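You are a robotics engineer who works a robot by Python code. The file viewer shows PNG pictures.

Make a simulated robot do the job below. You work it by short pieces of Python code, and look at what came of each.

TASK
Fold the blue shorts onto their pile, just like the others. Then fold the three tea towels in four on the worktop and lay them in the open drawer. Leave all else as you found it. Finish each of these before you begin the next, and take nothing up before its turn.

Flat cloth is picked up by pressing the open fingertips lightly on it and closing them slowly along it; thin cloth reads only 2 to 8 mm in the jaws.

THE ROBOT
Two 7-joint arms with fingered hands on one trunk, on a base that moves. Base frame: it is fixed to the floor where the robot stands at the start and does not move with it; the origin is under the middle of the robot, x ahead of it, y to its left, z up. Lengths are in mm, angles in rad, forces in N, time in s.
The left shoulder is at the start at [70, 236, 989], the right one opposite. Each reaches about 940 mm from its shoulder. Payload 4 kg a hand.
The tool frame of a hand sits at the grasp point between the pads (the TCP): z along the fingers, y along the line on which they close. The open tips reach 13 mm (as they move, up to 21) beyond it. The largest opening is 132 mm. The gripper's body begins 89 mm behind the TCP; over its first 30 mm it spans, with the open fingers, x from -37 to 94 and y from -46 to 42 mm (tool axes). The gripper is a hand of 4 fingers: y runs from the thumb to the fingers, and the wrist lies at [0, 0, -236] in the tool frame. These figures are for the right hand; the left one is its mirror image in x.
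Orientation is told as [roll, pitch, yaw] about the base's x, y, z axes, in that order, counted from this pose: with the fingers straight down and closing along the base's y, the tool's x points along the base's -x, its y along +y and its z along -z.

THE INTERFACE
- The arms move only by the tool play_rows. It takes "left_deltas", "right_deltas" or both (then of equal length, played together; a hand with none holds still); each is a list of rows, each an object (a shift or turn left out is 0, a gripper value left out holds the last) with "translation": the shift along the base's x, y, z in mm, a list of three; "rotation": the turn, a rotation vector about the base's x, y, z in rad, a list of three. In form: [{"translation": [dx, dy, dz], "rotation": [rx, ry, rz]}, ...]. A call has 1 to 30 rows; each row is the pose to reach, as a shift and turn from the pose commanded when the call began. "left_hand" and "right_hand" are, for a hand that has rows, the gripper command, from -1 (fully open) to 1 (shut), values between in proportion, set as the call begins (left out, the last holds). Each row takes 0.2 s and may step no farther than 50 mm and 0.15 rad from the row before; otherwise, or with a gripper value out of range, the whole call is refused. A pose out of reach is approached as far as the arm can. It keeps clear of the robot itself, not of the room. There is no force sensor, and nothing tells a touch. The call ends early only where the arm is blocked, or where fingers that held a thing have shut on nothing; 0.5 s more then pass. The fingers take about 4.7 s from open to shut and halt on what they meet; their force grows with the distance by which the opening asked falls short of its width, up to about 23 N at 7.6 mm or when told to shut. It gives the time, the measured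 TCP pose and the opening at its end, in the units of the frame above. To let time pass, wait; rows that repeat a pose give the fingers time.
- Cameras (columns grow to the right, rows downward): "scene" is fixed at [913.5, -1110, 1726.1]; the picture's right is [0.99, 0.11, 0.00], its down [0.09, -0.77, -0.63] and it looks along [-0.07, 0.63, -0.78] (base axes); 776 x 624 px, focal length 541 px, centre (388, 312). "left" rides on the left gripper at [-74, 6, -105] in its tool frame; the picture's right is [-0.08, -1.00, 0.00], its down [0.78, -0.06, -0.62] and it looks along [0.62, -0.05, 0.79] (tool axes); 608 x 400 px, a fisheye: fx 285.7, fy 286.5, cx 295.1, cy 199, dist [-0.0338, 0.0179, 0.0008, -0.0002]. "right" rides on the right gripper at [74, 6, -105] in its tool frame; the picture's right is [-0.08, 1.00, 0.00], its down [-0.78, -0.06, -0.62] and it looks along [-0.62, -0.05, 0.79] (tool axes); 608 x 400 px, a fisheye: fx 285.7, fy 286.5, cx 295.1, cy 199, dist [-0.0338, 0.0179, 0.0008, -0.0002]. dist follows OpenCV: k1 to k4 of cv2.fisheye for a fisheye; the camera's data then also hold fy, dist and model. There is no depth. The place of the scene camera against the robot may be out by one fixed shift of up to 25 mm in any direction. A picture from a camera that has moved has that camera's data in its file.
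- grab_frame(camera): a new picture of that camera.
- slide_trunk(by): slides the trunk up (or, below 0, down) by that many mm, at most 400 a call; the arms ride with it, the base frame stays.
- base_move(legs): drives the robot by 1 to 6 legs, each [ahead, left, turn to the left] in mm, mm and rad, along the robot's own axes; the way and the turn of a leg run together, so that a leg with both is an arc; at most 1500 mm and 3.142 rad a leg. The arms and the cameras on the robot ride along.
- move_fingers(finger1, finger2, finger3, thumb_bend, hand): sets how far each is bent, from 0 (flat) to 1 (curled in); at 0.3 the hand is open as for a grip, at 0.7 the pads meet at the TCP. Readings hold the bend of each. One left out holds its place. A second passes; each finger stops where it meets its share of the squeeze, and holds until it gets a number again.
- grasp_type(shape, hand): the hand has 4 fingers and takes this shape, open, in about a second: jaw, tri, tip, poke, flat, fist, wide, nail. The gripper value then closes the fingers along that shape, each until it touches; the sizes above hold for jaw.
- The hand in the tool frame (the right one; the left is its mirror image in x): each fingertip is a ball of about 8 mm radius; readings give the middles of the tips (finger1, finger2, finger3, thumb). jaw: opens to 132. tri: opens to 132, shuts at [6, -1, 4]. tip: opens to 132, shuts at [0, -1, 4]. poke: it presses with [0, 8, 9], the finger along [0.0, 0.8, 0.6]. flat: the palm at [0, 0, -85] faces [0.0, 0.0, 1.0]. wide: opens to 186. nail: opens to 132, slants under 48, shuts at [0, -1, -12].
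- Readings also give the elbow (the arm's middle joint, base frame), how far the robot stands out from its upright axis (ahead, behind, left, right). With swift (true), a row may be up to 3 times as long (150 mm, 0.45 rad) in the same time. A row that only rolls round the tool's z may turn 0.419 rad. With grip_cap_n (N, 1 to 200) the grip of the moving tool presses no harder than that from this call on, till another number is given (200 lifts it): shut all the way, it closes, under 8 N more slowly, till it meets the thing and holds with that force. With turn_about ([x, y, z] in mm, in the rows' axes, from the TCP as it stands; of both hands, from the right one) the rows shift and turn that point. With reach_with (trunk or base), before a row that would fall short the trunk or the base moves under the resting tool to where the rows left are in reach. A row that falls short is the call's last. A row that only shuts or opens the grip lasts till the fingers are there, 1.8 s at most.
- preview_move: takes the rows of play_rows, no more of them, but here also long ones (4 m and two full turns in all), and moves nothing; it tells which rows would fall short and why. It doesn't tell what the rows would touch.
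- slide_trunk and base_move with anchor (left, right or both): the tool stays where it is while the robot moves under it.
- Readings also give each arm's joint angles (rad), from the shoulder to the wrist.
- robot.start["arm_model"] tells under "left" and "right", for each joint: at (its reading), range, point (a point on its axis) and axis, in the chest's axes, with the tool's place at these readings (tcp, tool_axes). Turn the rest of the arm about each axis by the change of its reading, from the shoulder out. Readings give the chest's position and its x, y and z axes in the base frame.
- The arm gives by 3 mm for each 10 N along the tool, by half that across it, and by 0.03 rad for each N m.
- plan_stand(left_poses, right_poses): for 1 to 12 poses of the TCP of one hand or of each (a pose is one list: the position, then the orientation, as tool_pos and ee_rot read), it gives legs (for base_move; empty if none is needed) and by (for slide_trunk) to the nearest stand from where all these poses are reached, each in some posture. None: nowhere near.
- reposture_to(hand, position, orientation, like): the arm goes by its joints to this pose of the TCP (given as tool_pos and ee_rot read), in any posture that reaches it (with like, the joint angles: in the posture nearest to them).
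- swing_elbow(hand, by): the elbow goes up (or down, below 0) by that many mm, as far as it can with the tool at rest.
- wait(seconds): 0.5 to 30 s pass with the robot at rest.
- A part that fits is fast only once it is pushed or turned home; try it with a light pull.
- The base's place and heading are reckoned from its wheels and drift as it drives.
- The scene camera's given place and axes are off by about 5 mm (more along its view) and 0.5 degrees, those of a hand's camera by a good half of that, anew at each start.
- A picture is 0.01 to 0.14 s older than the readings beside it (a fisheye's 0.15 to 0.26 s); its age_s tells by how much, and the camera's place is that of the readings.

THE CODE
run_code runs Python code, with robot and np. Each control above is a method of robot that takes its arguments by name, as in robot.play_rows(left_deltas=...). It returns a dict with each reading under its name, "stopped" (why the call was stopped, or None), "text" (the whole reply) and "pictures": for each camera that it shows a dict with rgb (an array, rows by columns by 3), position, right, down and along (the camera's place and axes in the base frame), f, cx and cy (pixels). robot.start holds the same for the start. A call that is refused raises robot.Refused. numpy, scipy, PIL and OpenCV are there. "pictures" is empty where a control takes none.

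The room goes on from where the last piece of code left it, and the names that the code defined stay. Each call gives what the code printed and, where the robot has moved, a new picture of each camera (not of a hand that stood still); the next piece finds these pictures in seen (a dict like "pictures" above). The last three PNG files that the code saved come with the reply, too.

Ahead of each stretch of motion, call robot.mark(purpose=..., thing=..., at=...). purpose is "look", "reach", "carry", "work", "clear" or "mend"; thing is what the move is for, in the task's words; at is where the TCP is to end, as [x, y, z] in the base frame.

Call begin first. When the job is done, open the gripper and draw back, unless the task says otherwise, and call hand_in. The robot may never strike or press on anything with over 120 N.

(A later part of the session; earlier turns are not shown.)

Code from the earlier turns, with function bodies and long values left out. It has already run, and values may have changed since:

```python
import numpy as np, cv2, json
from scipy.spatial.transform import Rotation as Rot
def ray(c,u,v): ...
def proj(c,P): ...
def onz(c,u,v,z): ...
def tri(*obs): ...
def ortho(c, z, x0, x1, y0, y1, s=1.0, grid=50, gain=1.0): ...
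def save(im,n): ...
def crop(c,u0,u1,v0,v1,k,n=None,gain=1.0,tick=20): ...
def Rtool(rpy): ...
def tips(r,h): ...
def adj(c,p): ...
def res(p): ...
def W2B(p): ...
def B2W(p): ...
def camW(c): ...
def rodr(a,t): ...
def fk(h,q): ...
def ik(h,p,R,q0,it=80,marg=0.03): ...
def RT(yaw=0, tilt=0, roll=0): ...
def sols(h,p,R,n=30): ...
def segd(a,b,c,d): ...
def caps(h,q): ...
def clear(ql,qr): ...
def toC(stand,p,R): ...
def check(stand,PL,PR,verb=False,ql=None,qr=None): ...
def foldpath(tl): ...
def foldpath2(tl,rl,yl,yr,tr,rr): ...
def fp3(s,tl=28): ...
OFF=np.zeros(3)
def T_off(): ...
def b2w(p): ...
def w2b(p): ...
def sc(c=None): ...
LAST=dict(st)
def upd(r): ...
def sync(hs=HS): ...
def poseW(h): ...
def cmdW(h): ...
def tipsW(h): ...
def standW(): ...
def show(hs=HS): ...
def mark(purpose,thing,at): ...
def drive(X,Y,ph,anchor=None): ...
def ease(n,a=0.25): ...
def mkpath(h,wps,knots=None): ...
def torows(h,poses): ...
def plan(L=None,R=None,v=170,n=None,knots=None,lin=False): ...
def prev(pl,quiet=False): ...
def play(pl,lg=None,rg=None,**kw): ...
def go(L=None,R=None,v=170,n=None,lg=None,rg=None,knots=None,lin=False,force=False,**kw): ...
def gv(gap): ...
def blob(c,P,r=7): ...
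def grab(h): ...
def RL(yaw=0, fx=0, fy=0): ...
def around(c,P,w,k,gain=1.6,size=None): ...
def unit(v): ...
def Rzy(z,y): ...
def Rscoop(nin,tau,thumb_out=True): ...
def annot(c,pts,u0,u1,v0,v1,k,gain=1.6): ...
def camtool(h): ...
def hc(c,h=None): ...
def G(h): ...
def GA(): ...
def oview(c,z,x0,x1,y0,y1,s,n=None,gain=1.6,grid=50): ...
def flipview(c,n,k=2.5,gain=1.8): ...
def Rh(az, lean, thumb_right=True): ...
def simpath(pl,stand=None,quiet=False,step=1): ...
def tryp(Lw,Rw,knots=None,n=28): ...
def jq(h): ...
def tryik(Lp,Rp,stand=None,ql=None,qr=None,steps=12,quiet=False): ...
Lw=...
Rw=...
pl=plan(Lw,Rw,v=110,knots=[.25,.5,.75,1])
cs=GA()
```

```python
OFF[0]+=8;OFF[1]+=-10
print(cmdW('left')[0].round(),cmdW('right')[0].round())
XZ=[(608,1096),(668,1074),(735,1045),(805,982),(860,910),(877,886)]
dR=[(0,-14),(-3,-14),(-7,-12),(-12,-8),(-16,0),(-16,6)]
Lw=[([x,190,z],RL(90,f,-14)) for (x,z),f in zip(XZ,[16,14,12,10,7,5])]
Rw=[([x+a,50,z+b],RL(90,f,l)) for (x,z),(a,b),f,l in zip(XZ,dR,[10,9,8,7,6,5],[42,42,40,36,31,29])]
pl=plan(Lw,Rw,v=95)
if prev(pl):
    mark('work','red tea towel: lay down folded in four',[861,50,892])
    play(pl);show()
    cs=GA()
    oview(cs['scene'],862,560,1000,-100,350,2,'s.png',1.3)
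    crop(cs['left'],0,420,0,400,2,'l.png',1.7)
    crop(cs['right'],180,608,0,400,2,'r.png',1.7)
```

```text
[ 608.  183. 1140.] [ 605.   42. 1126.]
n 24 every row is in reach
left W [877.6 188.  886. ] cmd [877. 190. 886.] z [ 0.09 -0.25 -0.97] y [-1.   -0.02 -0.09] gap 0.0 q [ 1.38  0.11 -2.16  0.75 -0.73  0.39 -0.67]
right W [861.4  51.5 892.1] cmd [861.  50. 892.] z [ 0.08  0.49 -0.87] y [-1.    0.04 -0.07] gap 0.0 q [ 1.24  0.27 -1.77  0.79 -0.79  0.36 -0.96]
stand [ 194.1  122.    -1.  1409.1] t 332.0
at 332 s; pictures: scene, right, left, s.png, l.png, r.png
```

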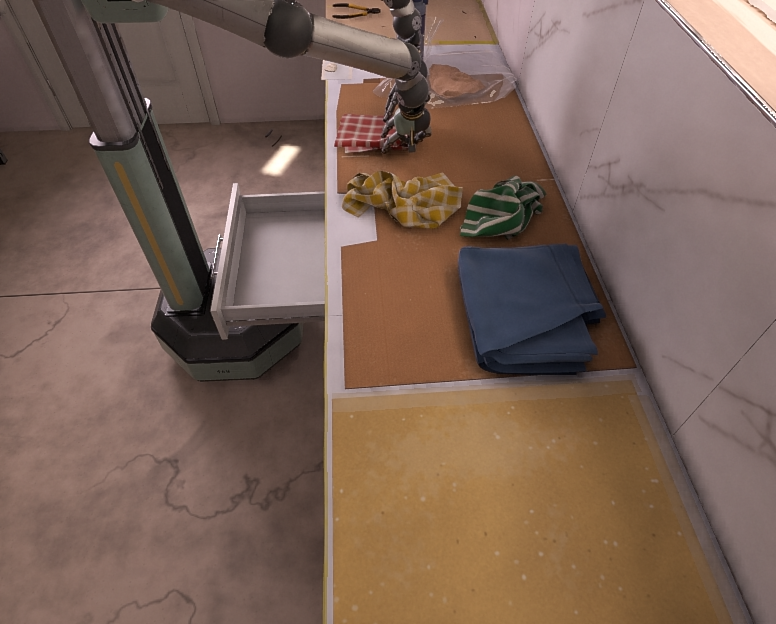

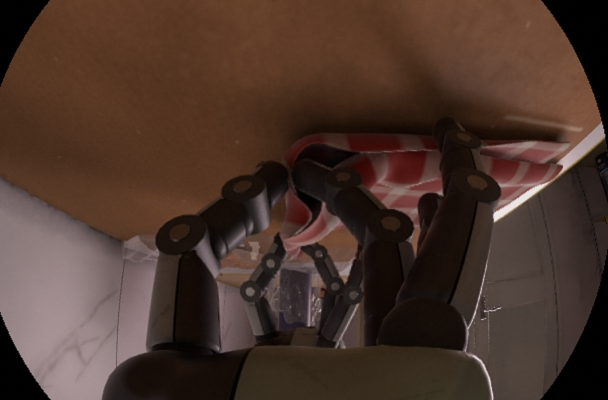

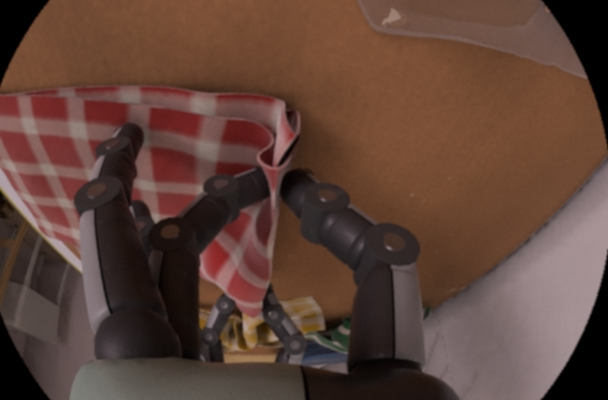

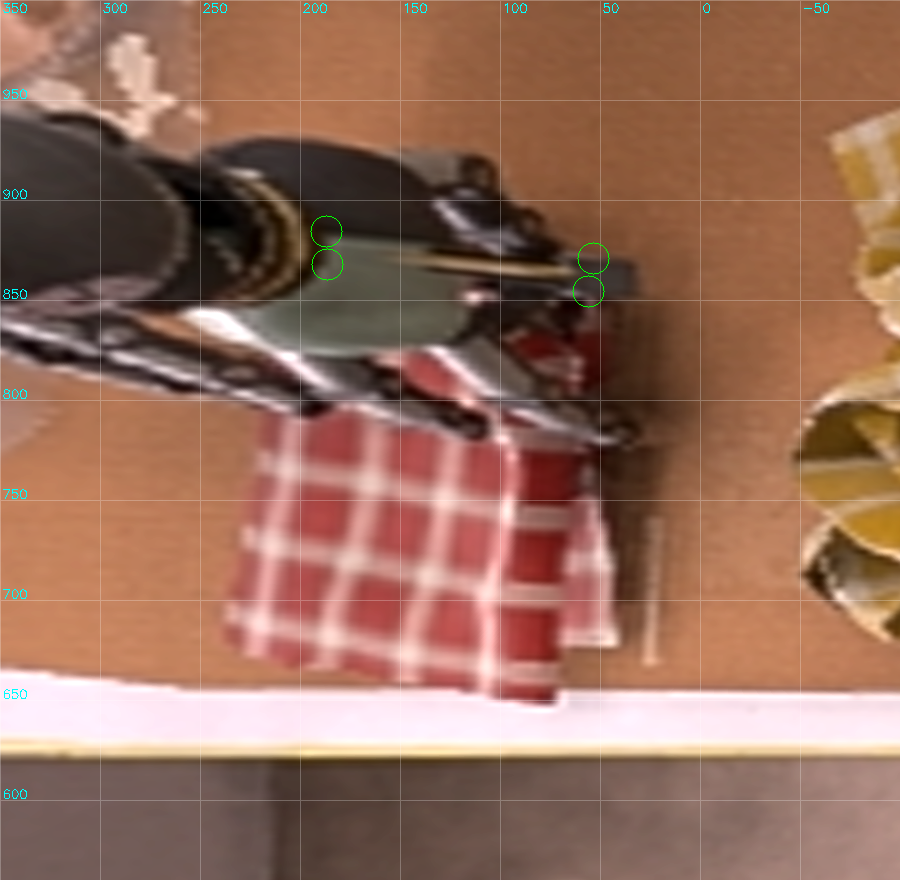

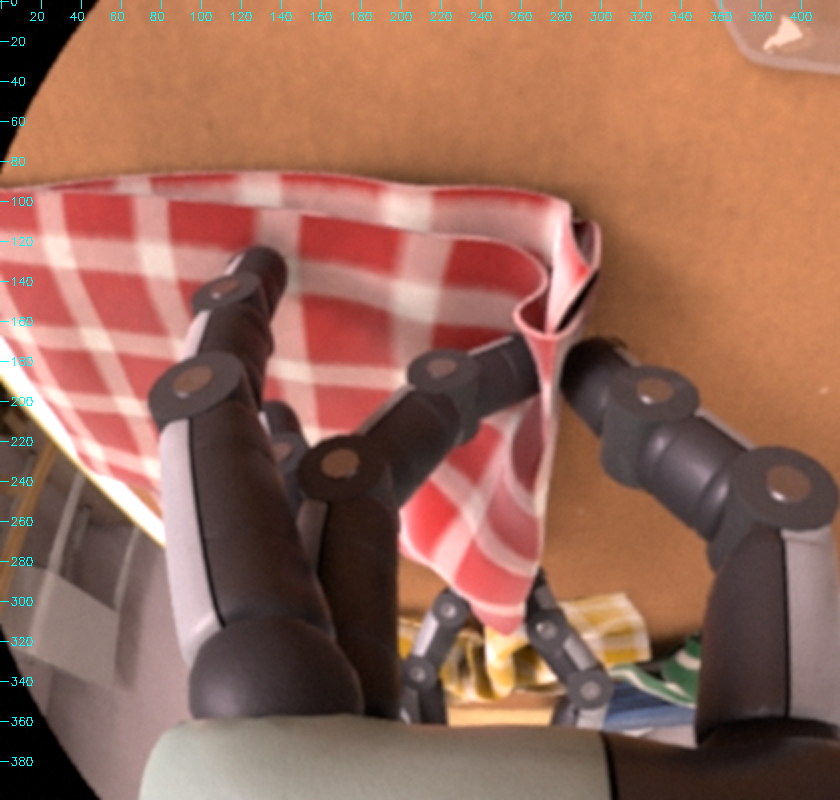

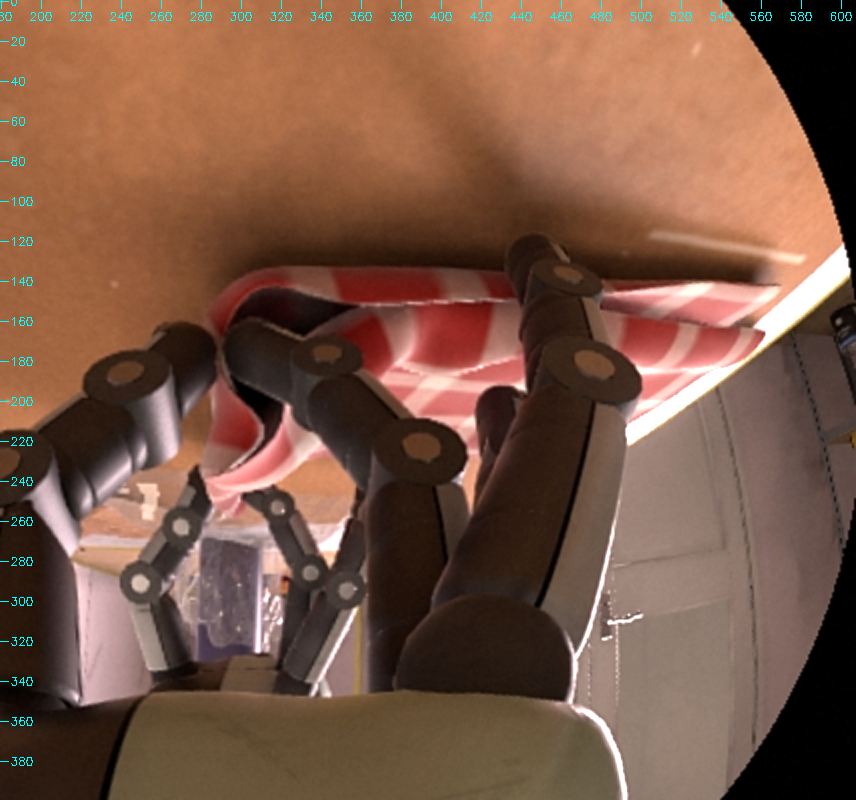

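```python
mark('clear','red tea towel',[830,-60,1030])
go([([879,190,886],RL(90,5,-14))],[([864,48,892],RL(90,5,29))],n=4,lg=gv(24),rg=gv(20))
go([([879,205,930],RL(90,5,-14)),([800,250,1040],RL(90,5,-5))],[([864,18,905],RL(90,5,29)),([850,-15,960],RL(90,5,20)),([790,-70,1050],RL(90,5,5))],v=150)
show()
cs=GA()
oview(cs['scene'],864,600,950,-30,300,3,'s.png',1.3)
oview(cs['left'],864,600,950,-30,300,3,'l.png',1.6)
oview(cs['right'],864,600,950,-30,300,3,'r.png',1.6)
```

```text
left W [ 799.2  250.5 1040.5] cmd [ 800.  250. 1040.] z [ 0.09 -0.09 -0.99] y [-1.   -0.01 -0.09] gap 24.0 q [ 1.79  0.44 -2.11  1.54 -1.01  0.17 -0.44]
right W [ 790.8  -69.5 1050.4] cmd [ 790.  -70. 1050.] z [ 0.09  0.09 -0.99] y [-1.    0.01 -0.09] gap 22.7 q [ 1.62  0.6  -1.79  1.53 -1.25  0.03 -0.65]
stand [ 194.1  122.    -1.  1407.9] t 337.5
at 338 s; pictures: scene, right, left, s.png, l.png, r.png
```

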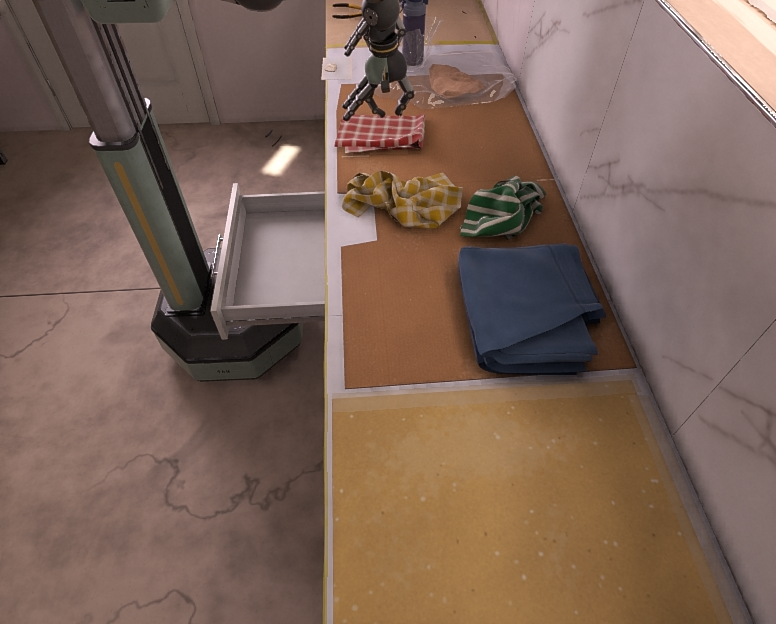

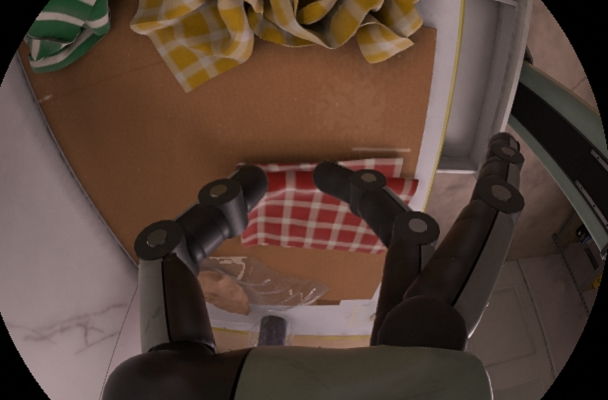

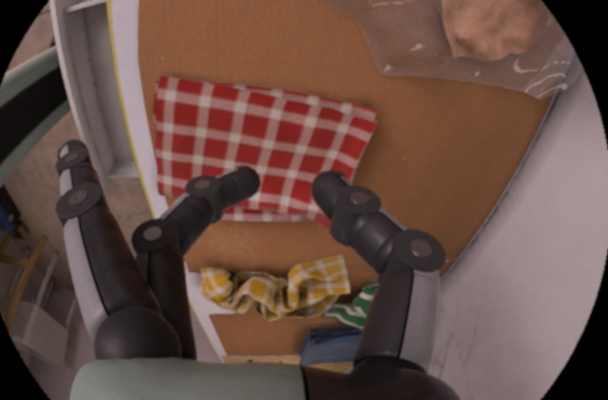

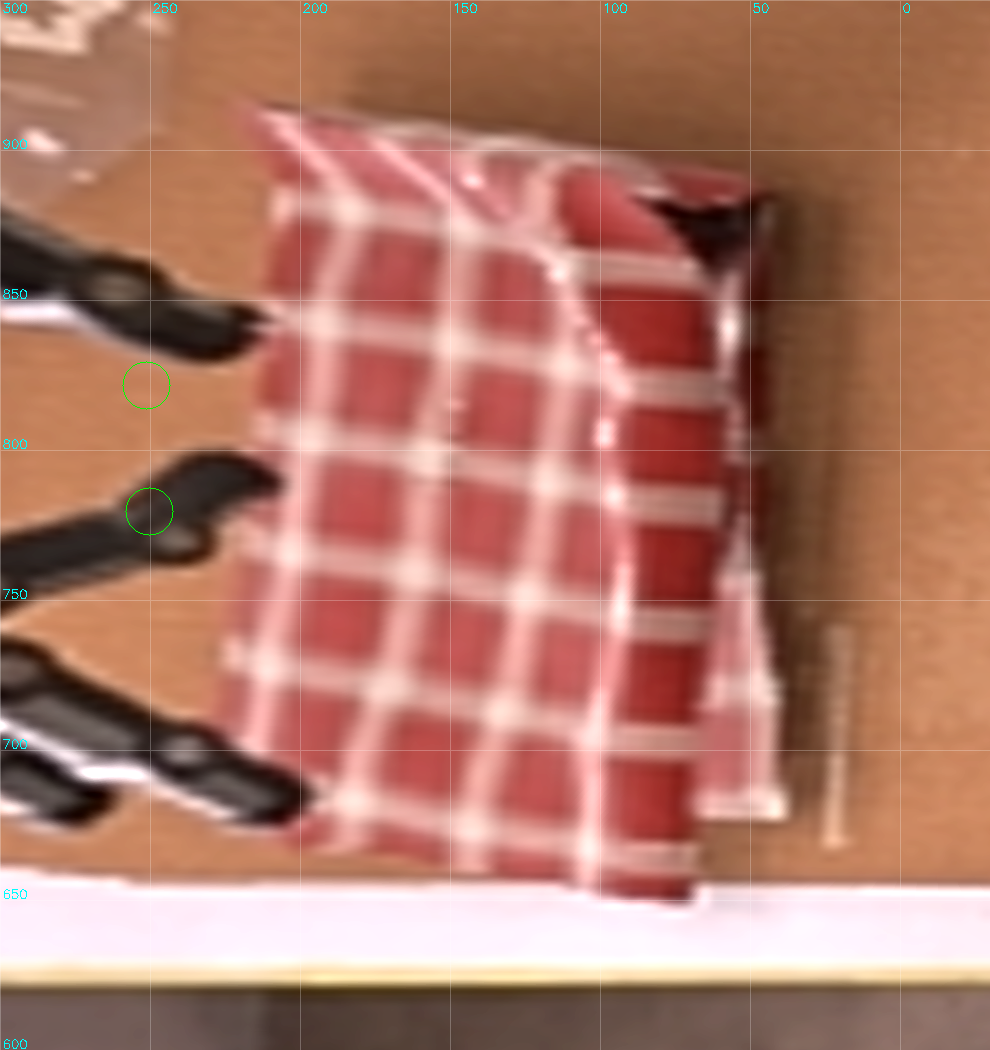

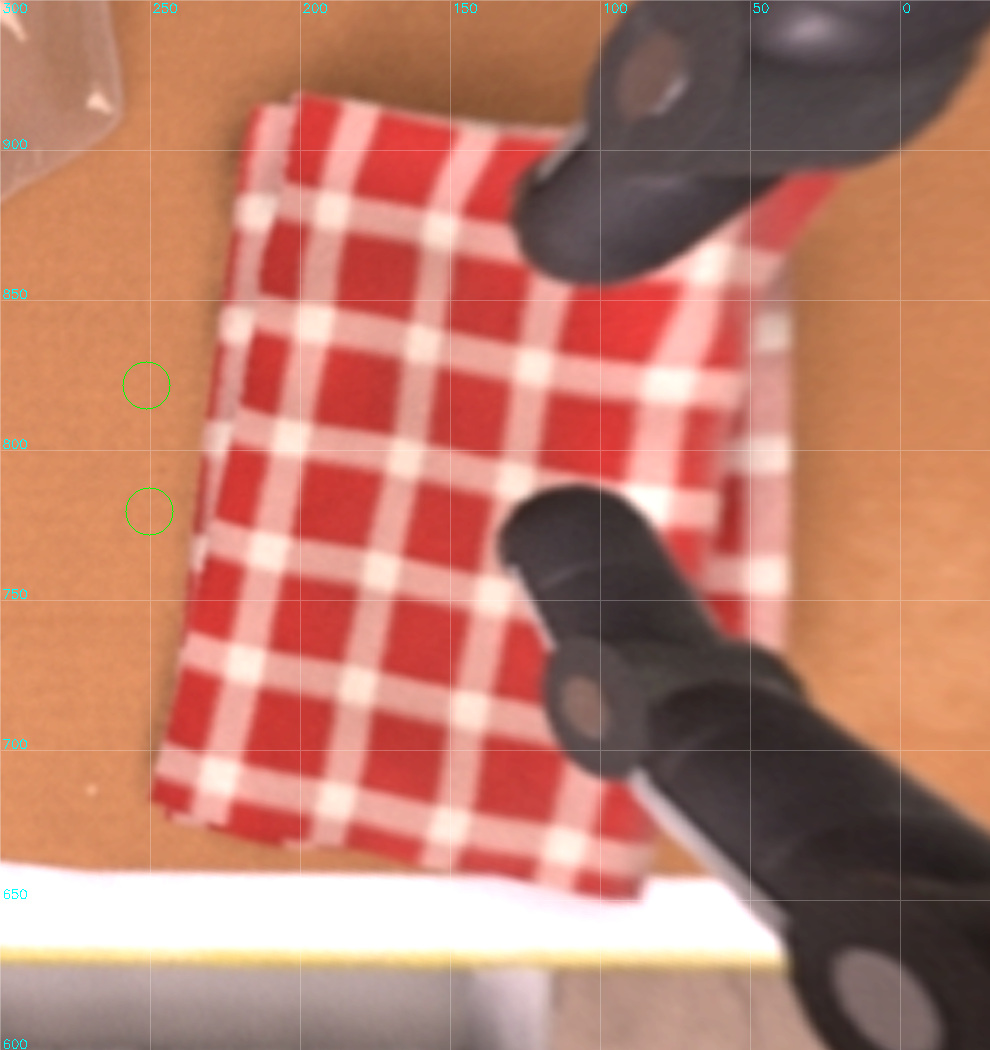

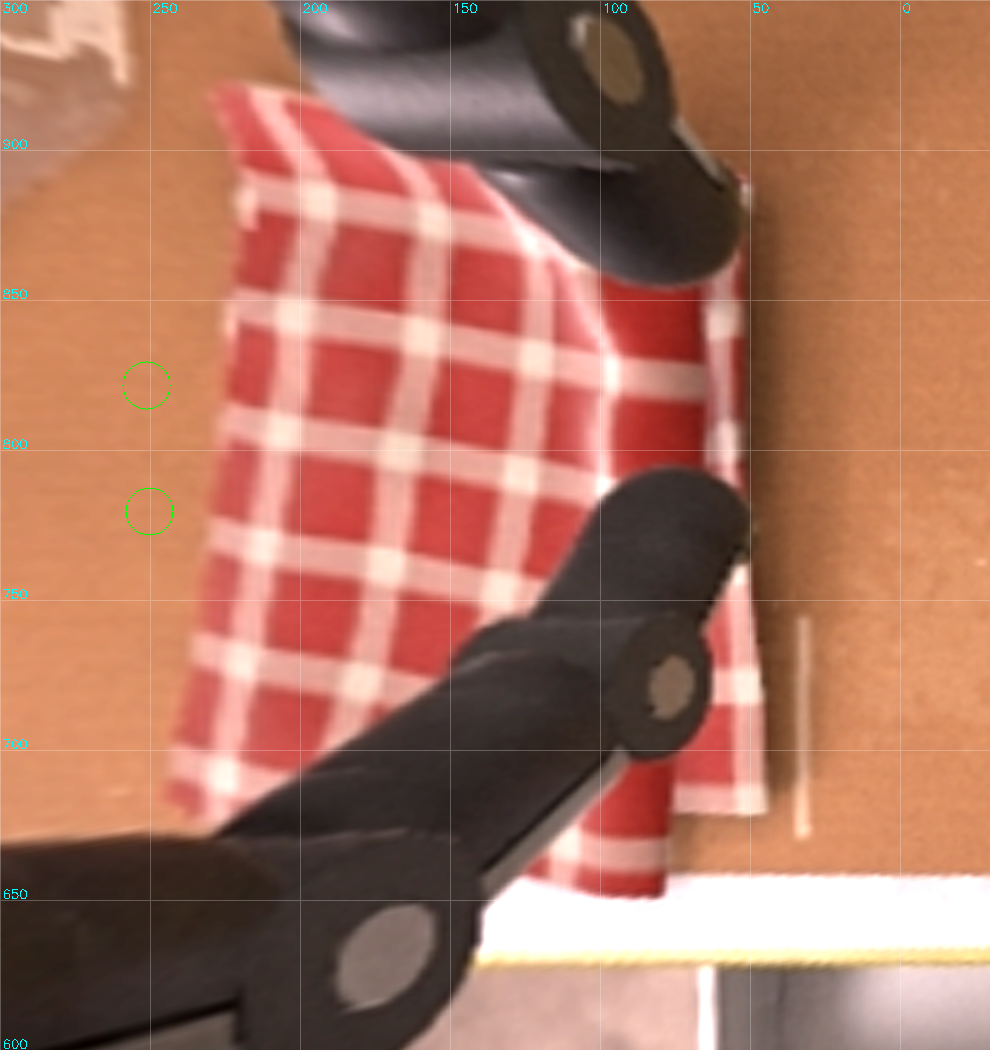

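```python
mark('reach','yellow tea towel',[790,-350,1050])
drive(200,-160,0)
show()
cs=GA()
oview(cs['scene'],870,620,1020,-330,20,3,'s.png',1.3)
crop(cs['left'],100,500,0,330,3,'l.png',1.6)
crop(cs['right'],100,500,0,330,3,'r.png',1.7)
```

```text
left W [ 803.5  -22.8 1040.1] cmd [ 803.5  -22.8 1040.1] z [ 0.09 -0.09 -0.99] y [-1.   -0.02 -0.09] gap 24.0 q [ 1.79  0.44 -2.11  1.54 -1.01  0.17 -0.44]
right W [ 798.7 -342.3 1050.9] cmd [ 798.7 -342.3 1050.9] z [ 0.09  0.09 -0.99] y [-1.   -0.01 -0.09] gap 22.7 q [ 1.62  0.6  -1.79  1.53 -1.25  0.03 -0.65]
stand [ 197.7 -161.5   -0.1 1408. ] t 339.7
at 340 s; pictures: scene, right, left, s.png, l.png, r.png
```

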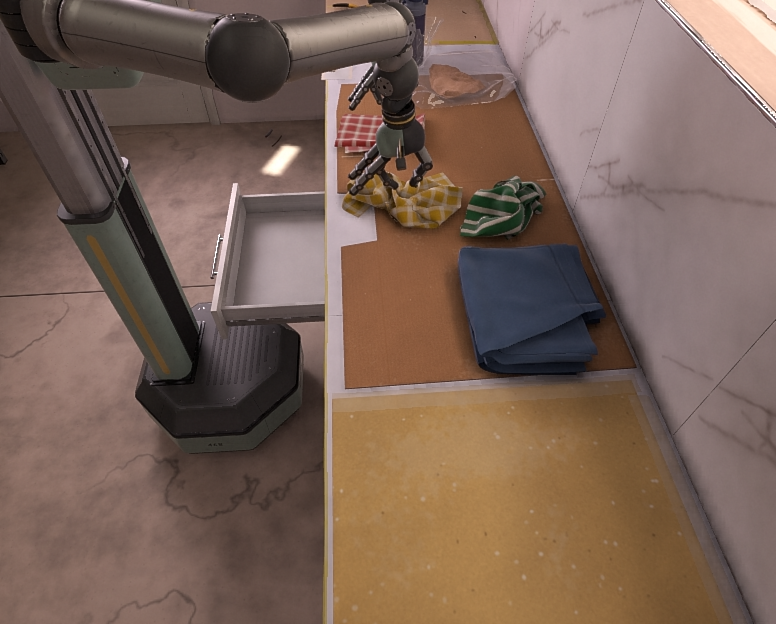

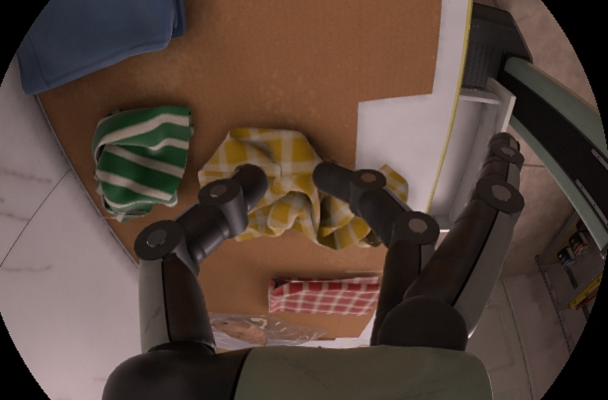

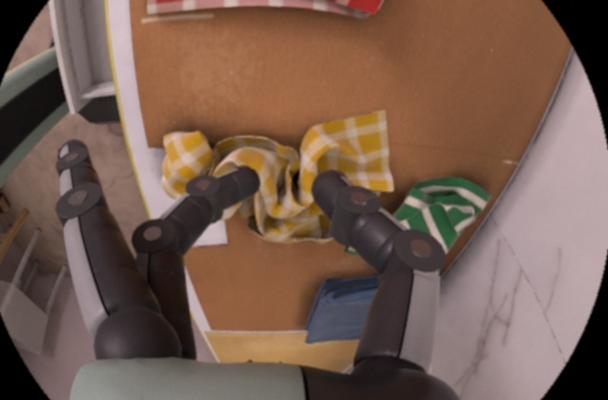

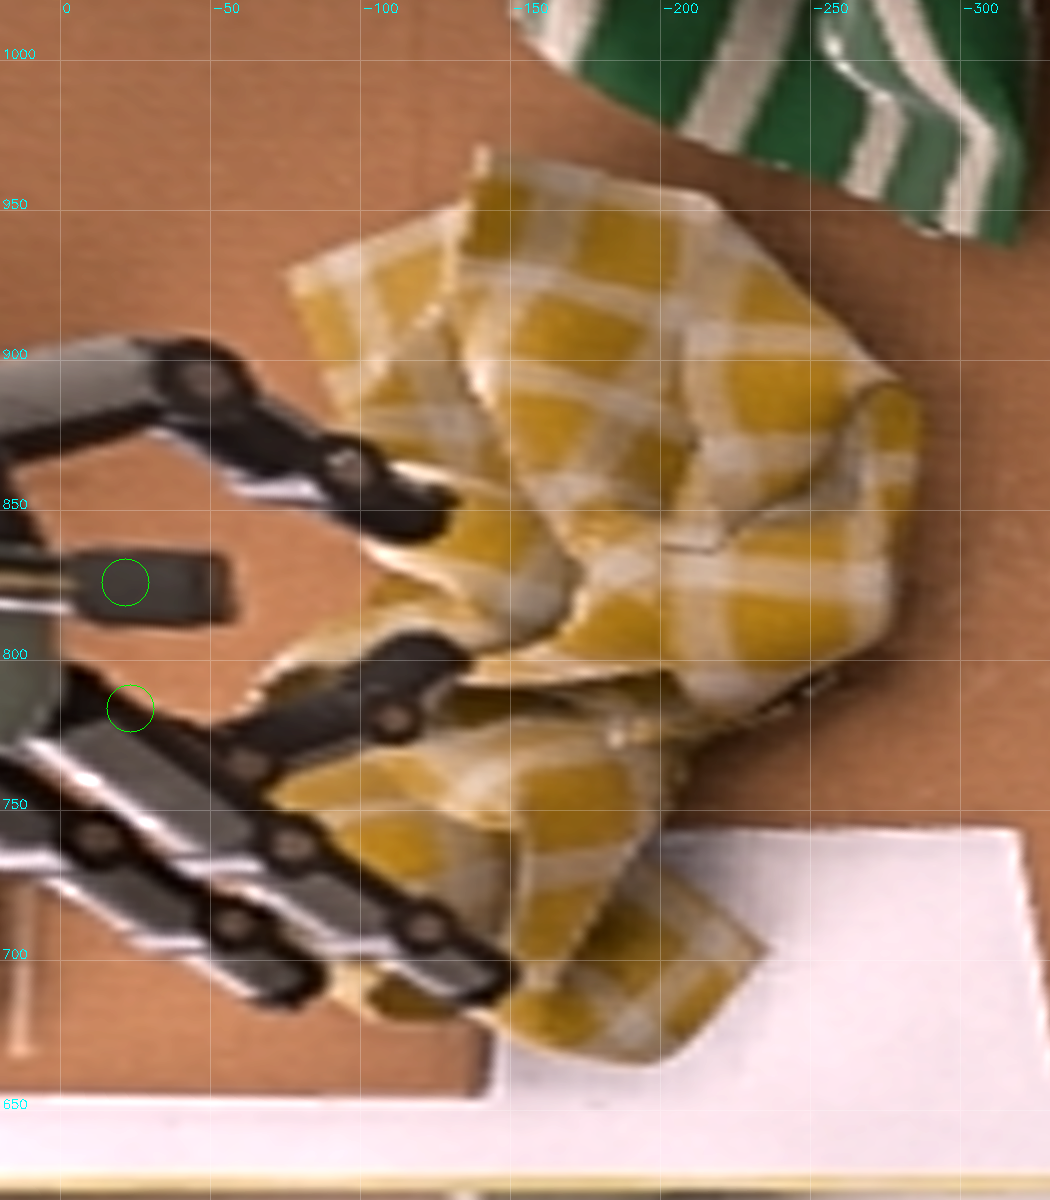

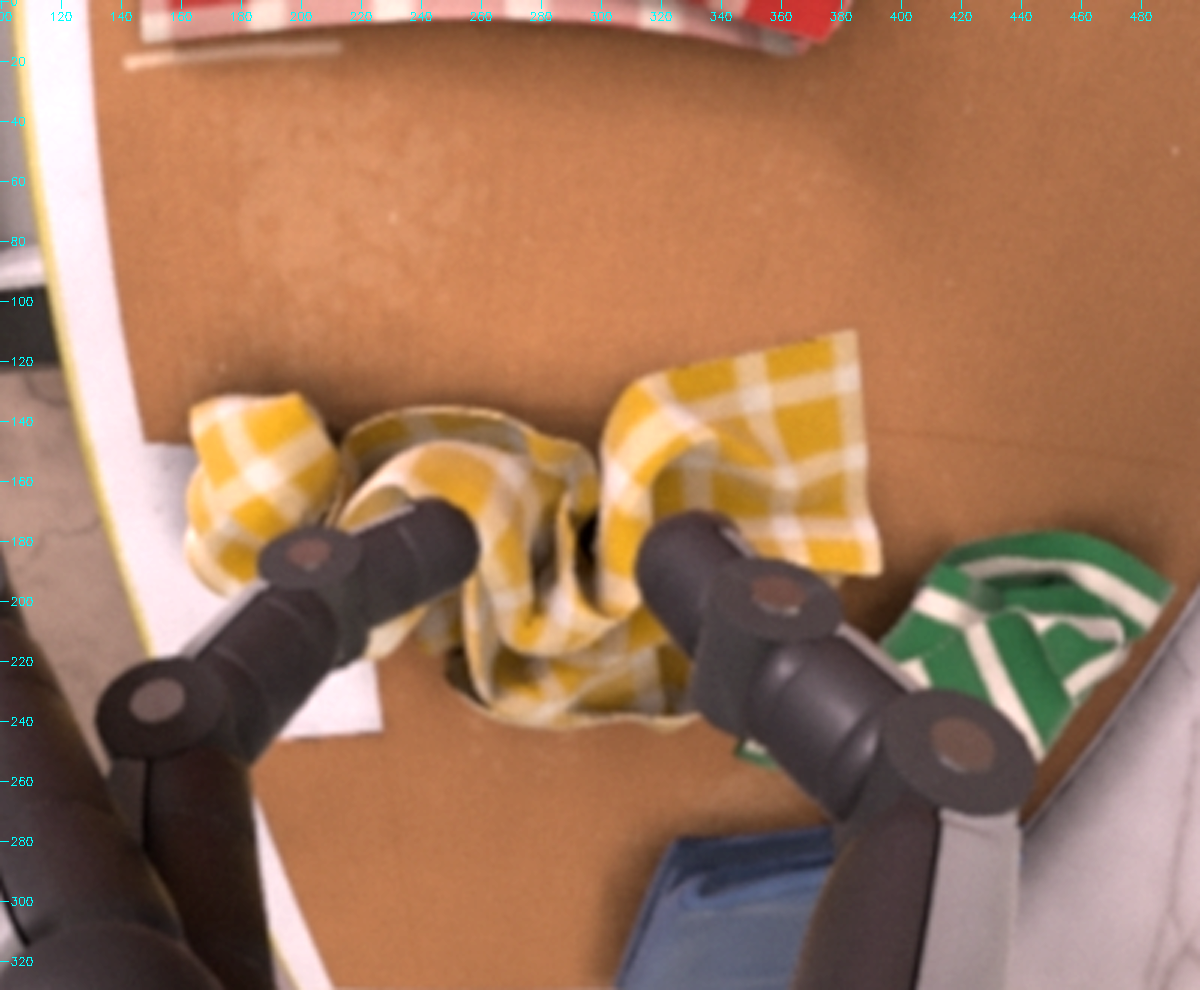

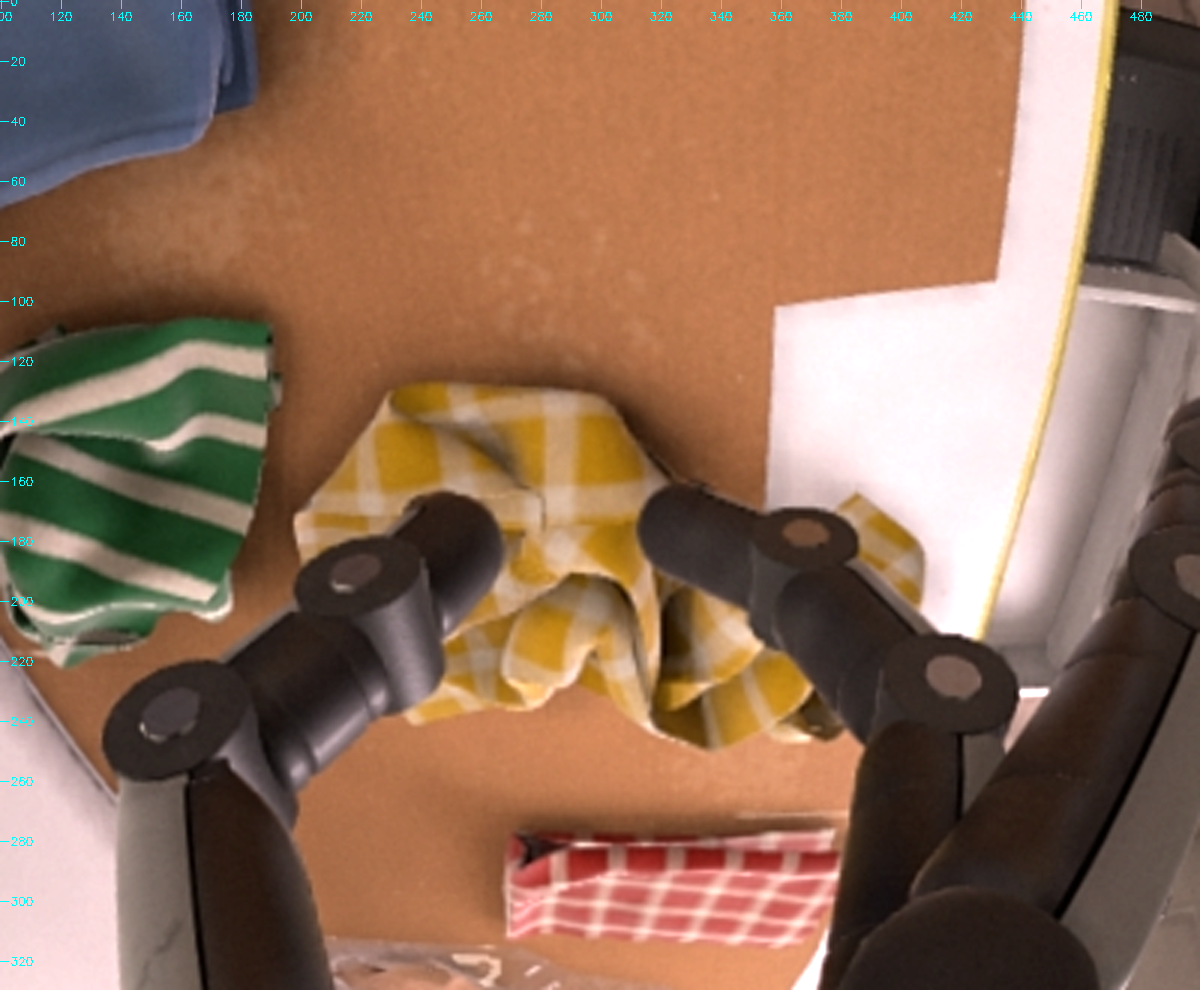

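```python
A0=cs
print('P3 ray',[onz(cs['left'],163,136,z).round() for z in(870,890,910)])
mark('reach','yellow tea towel: near corners',[690,-80,985])
go([([700,-85,990],RL(90,5,-10))],[([715,-275,985],RL(90,5,12))],v=140)
show()
cs=GA()
crop(cs['left'],130,450,0,260,4,'l.png',1.6)
crop(cs['right'],130,450,0,260,4,'r.png',1.7)
```

```text
P3 ray [array([683., -94., 870.]), array([691., -82., 890.]), array([699., -71., 910.])]
left W [701.2 -88.  990.2] cmd [700. -85. 990.] z [ 0.09 -0.17 -0.98] y [-1.   -0.01 -0.09] gap 24.0 q [ 1.69  0.47 -2.08  1.85 -0.91 -0.08 -0.22]
right W [ 714.6 -278.2  984.7] cmd [ 715. -275.  985.] z [ 0.09  0.21 -0.97] y [-1.    0.02 -0.09] gap 22.7 q [ 1.45  0.65 -1.77  1.8  -1.09 -0.15 -0.46]
stand [ 201.1 -158.4   -0.2 1406.6] t 341.8
at 342 s; pictures: scene, right, left, l.png, r.png
```

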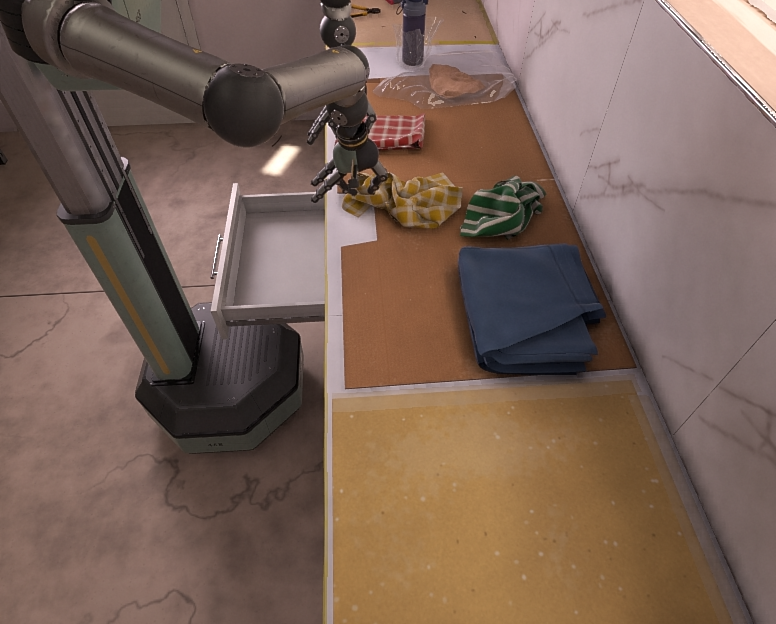

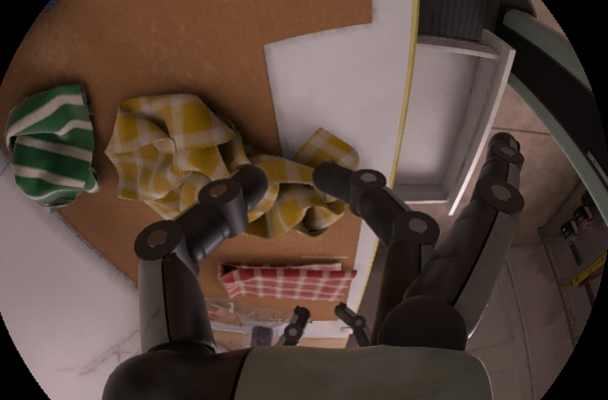

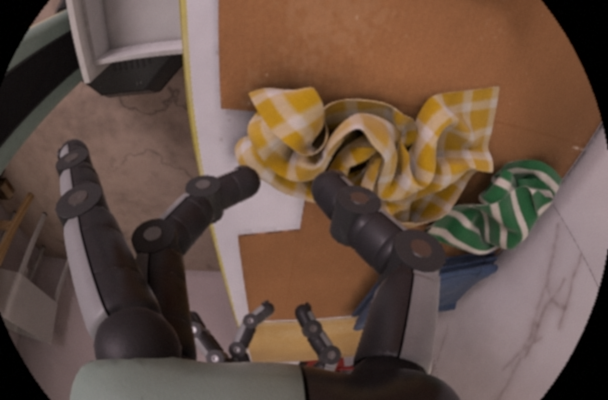

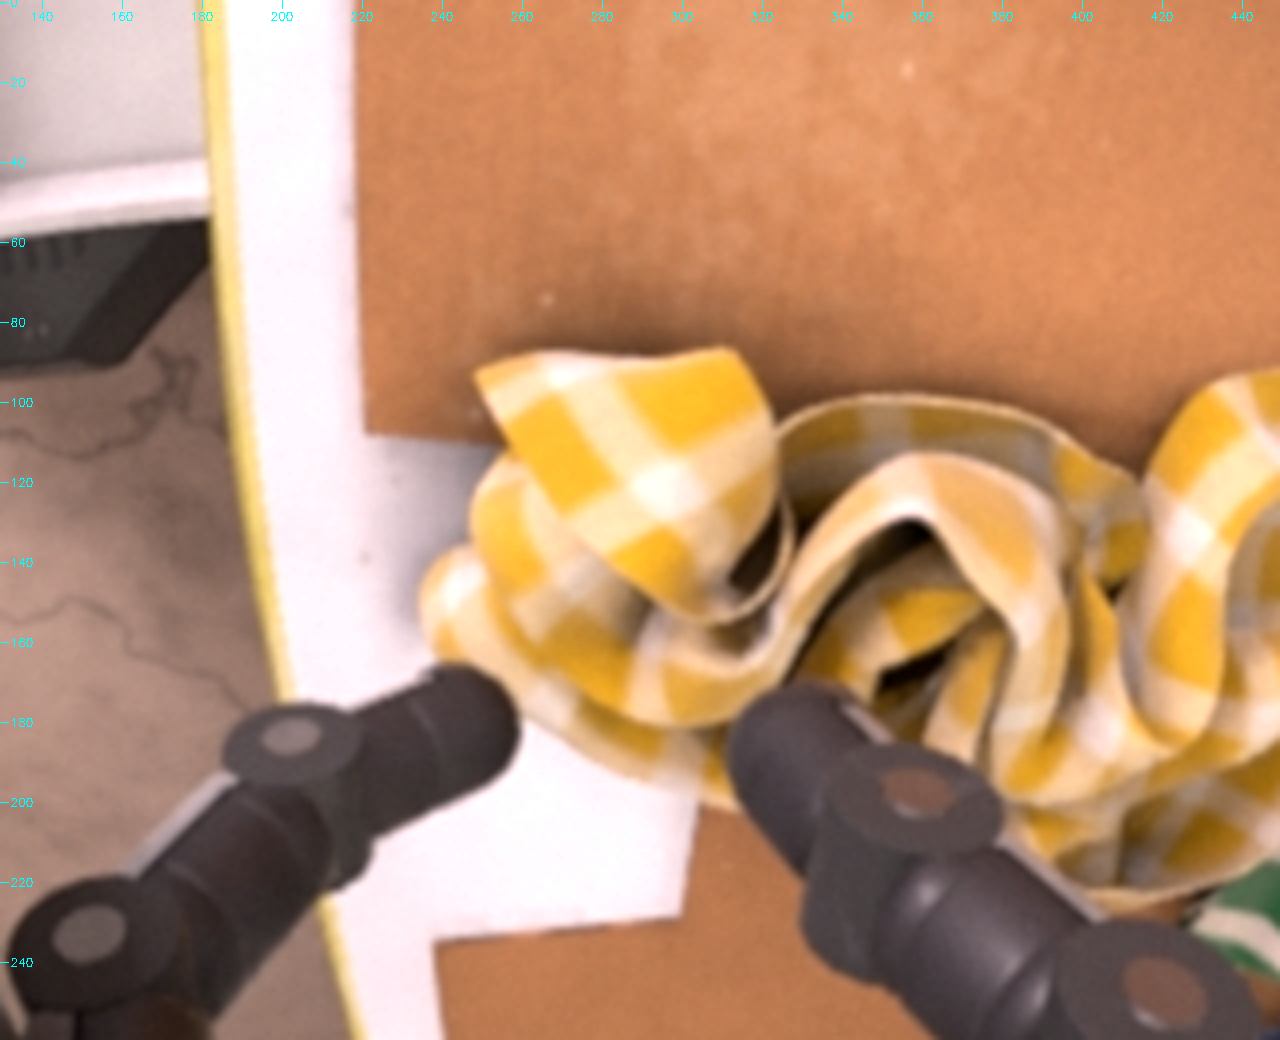

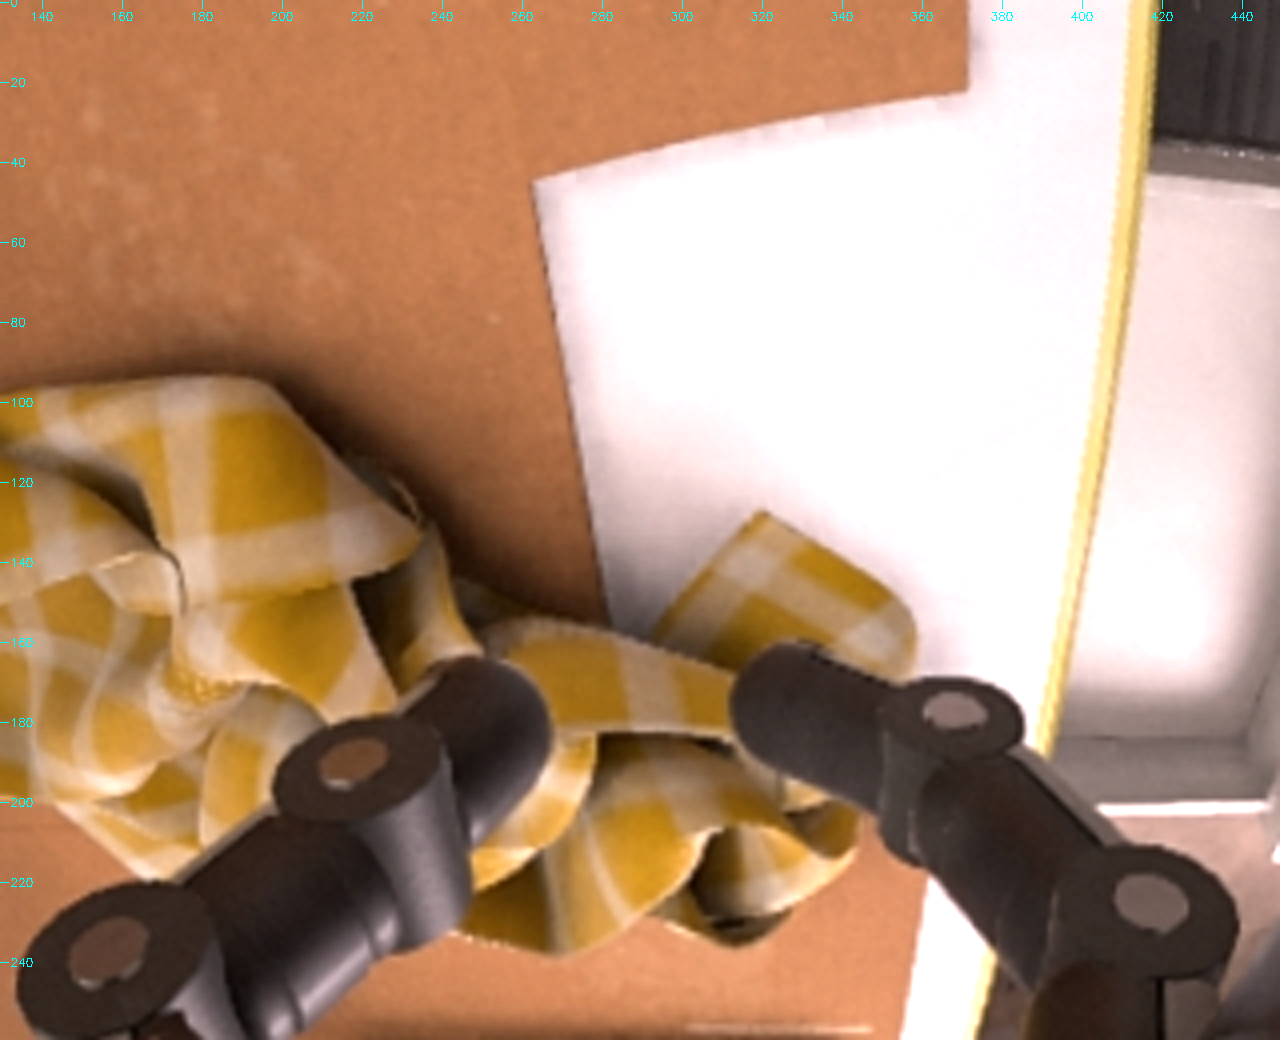

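```python
l,r,s=cs['left'],cs['right'],cs['scene']
print('notch scene',onz(s,376.5,240.3,855).round(),onz(s,341.3,246.3,855).round(),onz(s,337,193,855).round())
print('notch right',onz(r,263,44,855).round(),onz(r,371,22,855).round())
print('notch left',onz(l,299,228,855).round(),onz(l,238,234,855).round(),onz(l,221,108,855).round())
for nm,a,b in[('P3',(248.5,93),(163,136)),('x',(296,122),(186,156)),('s1',(271,92),(174,134)),('s2',(310,87),(198,131)),('l1',(275,135),(172,169)),('P1',(499,86),(385,110))]:
    p,e=tri((l,*a),(A0['left'],*b));print(nm,p,e,proj(r,p).round())
print('P2',onz(r,320.5,127,853).round(),onz(r,293,160,853).round(),onz(r,352,150,853).round(),tri((r,320.5,127),(A0['right'],385.5,164)))
print('ridge',tri((r,290,160),(l,302,197)))
```

```text
notch scene [ 744. -304.  855.] [ 661. -318.  855.] [ 654. -122.  855.]
notch right [ 745. -304.  855.] [ 660. -320.  855.]
notch left [ 743. -304.  855.] [ 660. -318.  855.] [ 654. -122.  855.]
P3 [ 679.5 -101.5  861.7] [2.0, 2.0] [344. 208.]
x [ 716.9 -103.9  901.2] [2.9, 2.9] [312. 235.]
s1 [698.  -93.4 873.5] [2.9, 2.9] [329. 220.]
s2 [727.7 -85.6 879.7] [1.9, 1.9] [305. 228.]
l1 [ 701.7 -112.5  909.3] [1.3, 1.3] [325. 237.]
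P1 [934.9 -60.2 856. ] [1.9, 1.9] [172. 222.]
P2 [ 704. -216.  853.] [ 735. -174.  853.] [ 673. -186.  853.] (array([ 704.3, -213.8,  853.3]), [1.8, 1.8])
ridge (array([ 732.8, -205.3,  887.6]), [0.9, 0.9])
at 342 s; pictures: none, as the robot has not moved
```

```python
A1=cs
def Rroll(R,deg):  # turn about the tool's z
    return R@Rot.from_euler('z',deg,degrees=True).as_matrix()
Rp=Rroll(Rh(5,55,True),0)
for dd in(15,-15): print(dd,Rroll(Rp,dd)[:,1].round(2))
Rp=Rroll(Rp,15) if Rroll(Rp,15)[2,1]>0 else Rroll(Rp,-15)
q=np.array([690,-101,878.]);pre=q-Rp[:,2]*55
Lw=[([665,-95,960],RL(45,28,-4)),(pre,Rp)]
if tryp(Lw+[(q,Rp)],None,None,16):
    go(Lw,None,v=170)
    show(['left']);print(tipsW('left').round())
    cs=GA();crop(cs['left'],130,450,0,260,4,'l.png',1.6)
```

```text
15 [0.06 0.98 0.21]
-15 [-0.23  0.95 -0.21]
n 19 left hand would fall short: row 15, 16, 17, 18 (row 15: joint 3, 5 at its end (1 is at the shoulder); short by 6.0 mm and 0.105 rad; another posture of the arm reaches the last pose; with reach_with the robot looks for a place from which the rows are in reach)
at 342 s; pictures: scene
```

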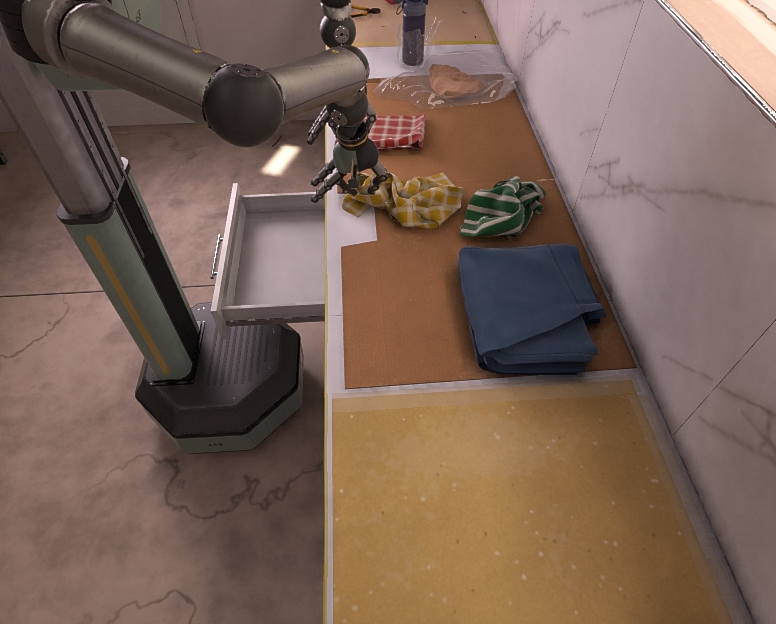

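```python
for az,ln,ro in[(0,50,15),(-10,55,15),(-5,45,15),(-10,50,8),(0,40,12)]:
    Rp=Rroll(Rh(az,ln,True),ro);pre=q-Rp[:,2]*50
    print(az,ln,ro,Rp[:,2].round(2),Rp[:,1].round(2))
    Lw=[([665,-88,960],RL(45,25,-6)),(pre,Rp)]
    tryp(Lw+[(q,Rp)],None,None,16)
```

```text
0 50 15 [ 0.77  0.   -0.64] [0.17 0.97 0.2 ]
n 19 every row is in reach
-10 55 15 [ 0.81 -0.14 -0.57] [0.31 0.93 0.21]
n 20 left hand would fall short: row 19, 20 (row 19: joint 3 at its end (1 is at the shoulder); short by 26.0 mm and 0.0 rad; another posture of the arm reaches the last pose; with reach_with the robot looks for a place from which the rows are in reach)
-5 45 15 [ 0.7  -0.06 -0.71] [0.27 0.95 0.18]
n 19 every row is in reach
-10 50 8 [ 0.75 -0.13 -0.64] [0.26 0.96 0.11]
n 19 left hand would fall short: row 18 (row 18: joint 3 at its end (1 is at the shoulder); short by 15.0 mm and 0.0 rad; another posture of the arm reaches the last pose; with reach_with the robot looks for a place from which the rows are in reach)
0 40 12 [ 0.64  0.   -0.77] [0.16 0.98 0.13]
n 18 every row is in reach
at 342 s; pictures: scene
```

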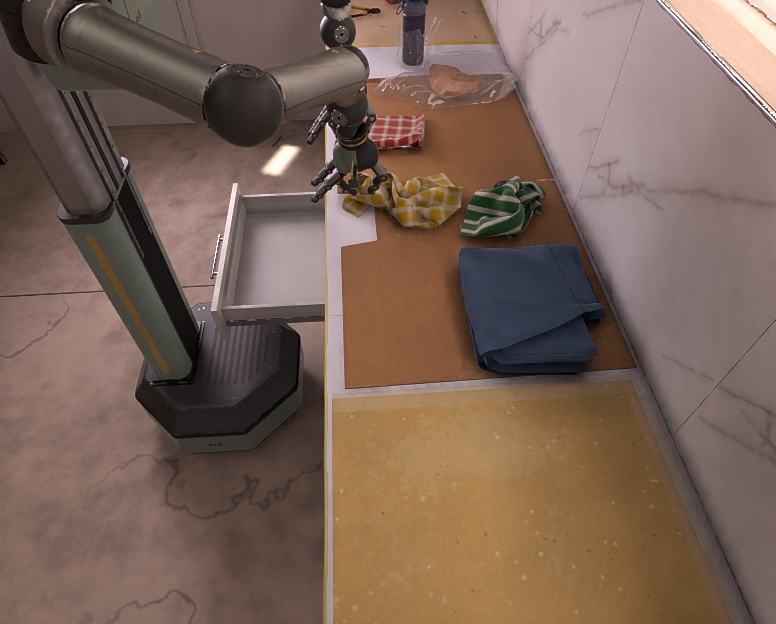

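```python
Rp=Rroll(Rh(4,46,True),12);pre=q-Rp[:,2]*50
Lw=[([668,-92,960],RL(45,25,-6)),(pre,Rp)]
if tryp(Lw+[(q,Rp)],None,None,16):
    go(Lw,None,v=170)
    show(['left']);print(tipsW('left').round())
    cs=GA();crop(cs['left'],130,450,40,300,4,'l.png',1.6)
```

```text
n 18 every row is in reach
left W [ 655.5 -106.5  912.8] cmd [ 654.1 -103.5  912.7] z [ 0.72  0.05 -0.7 ] y [0.07 0.99 0.15] gap 24.0 q [ 1.42 -0.17 -2.45  1.88 -1.44 -1.02 -0.85]
stand [ 201.1 -158.4   -0.2 1408.3] t 347.1
[[ 670.   -9.  952.]
 [ 661.  -86.  912.]
 [ 639.   -2.  920.]
 [ 657. -128.  908.]]
at 347 s; pictures: scene, left, l.png
```

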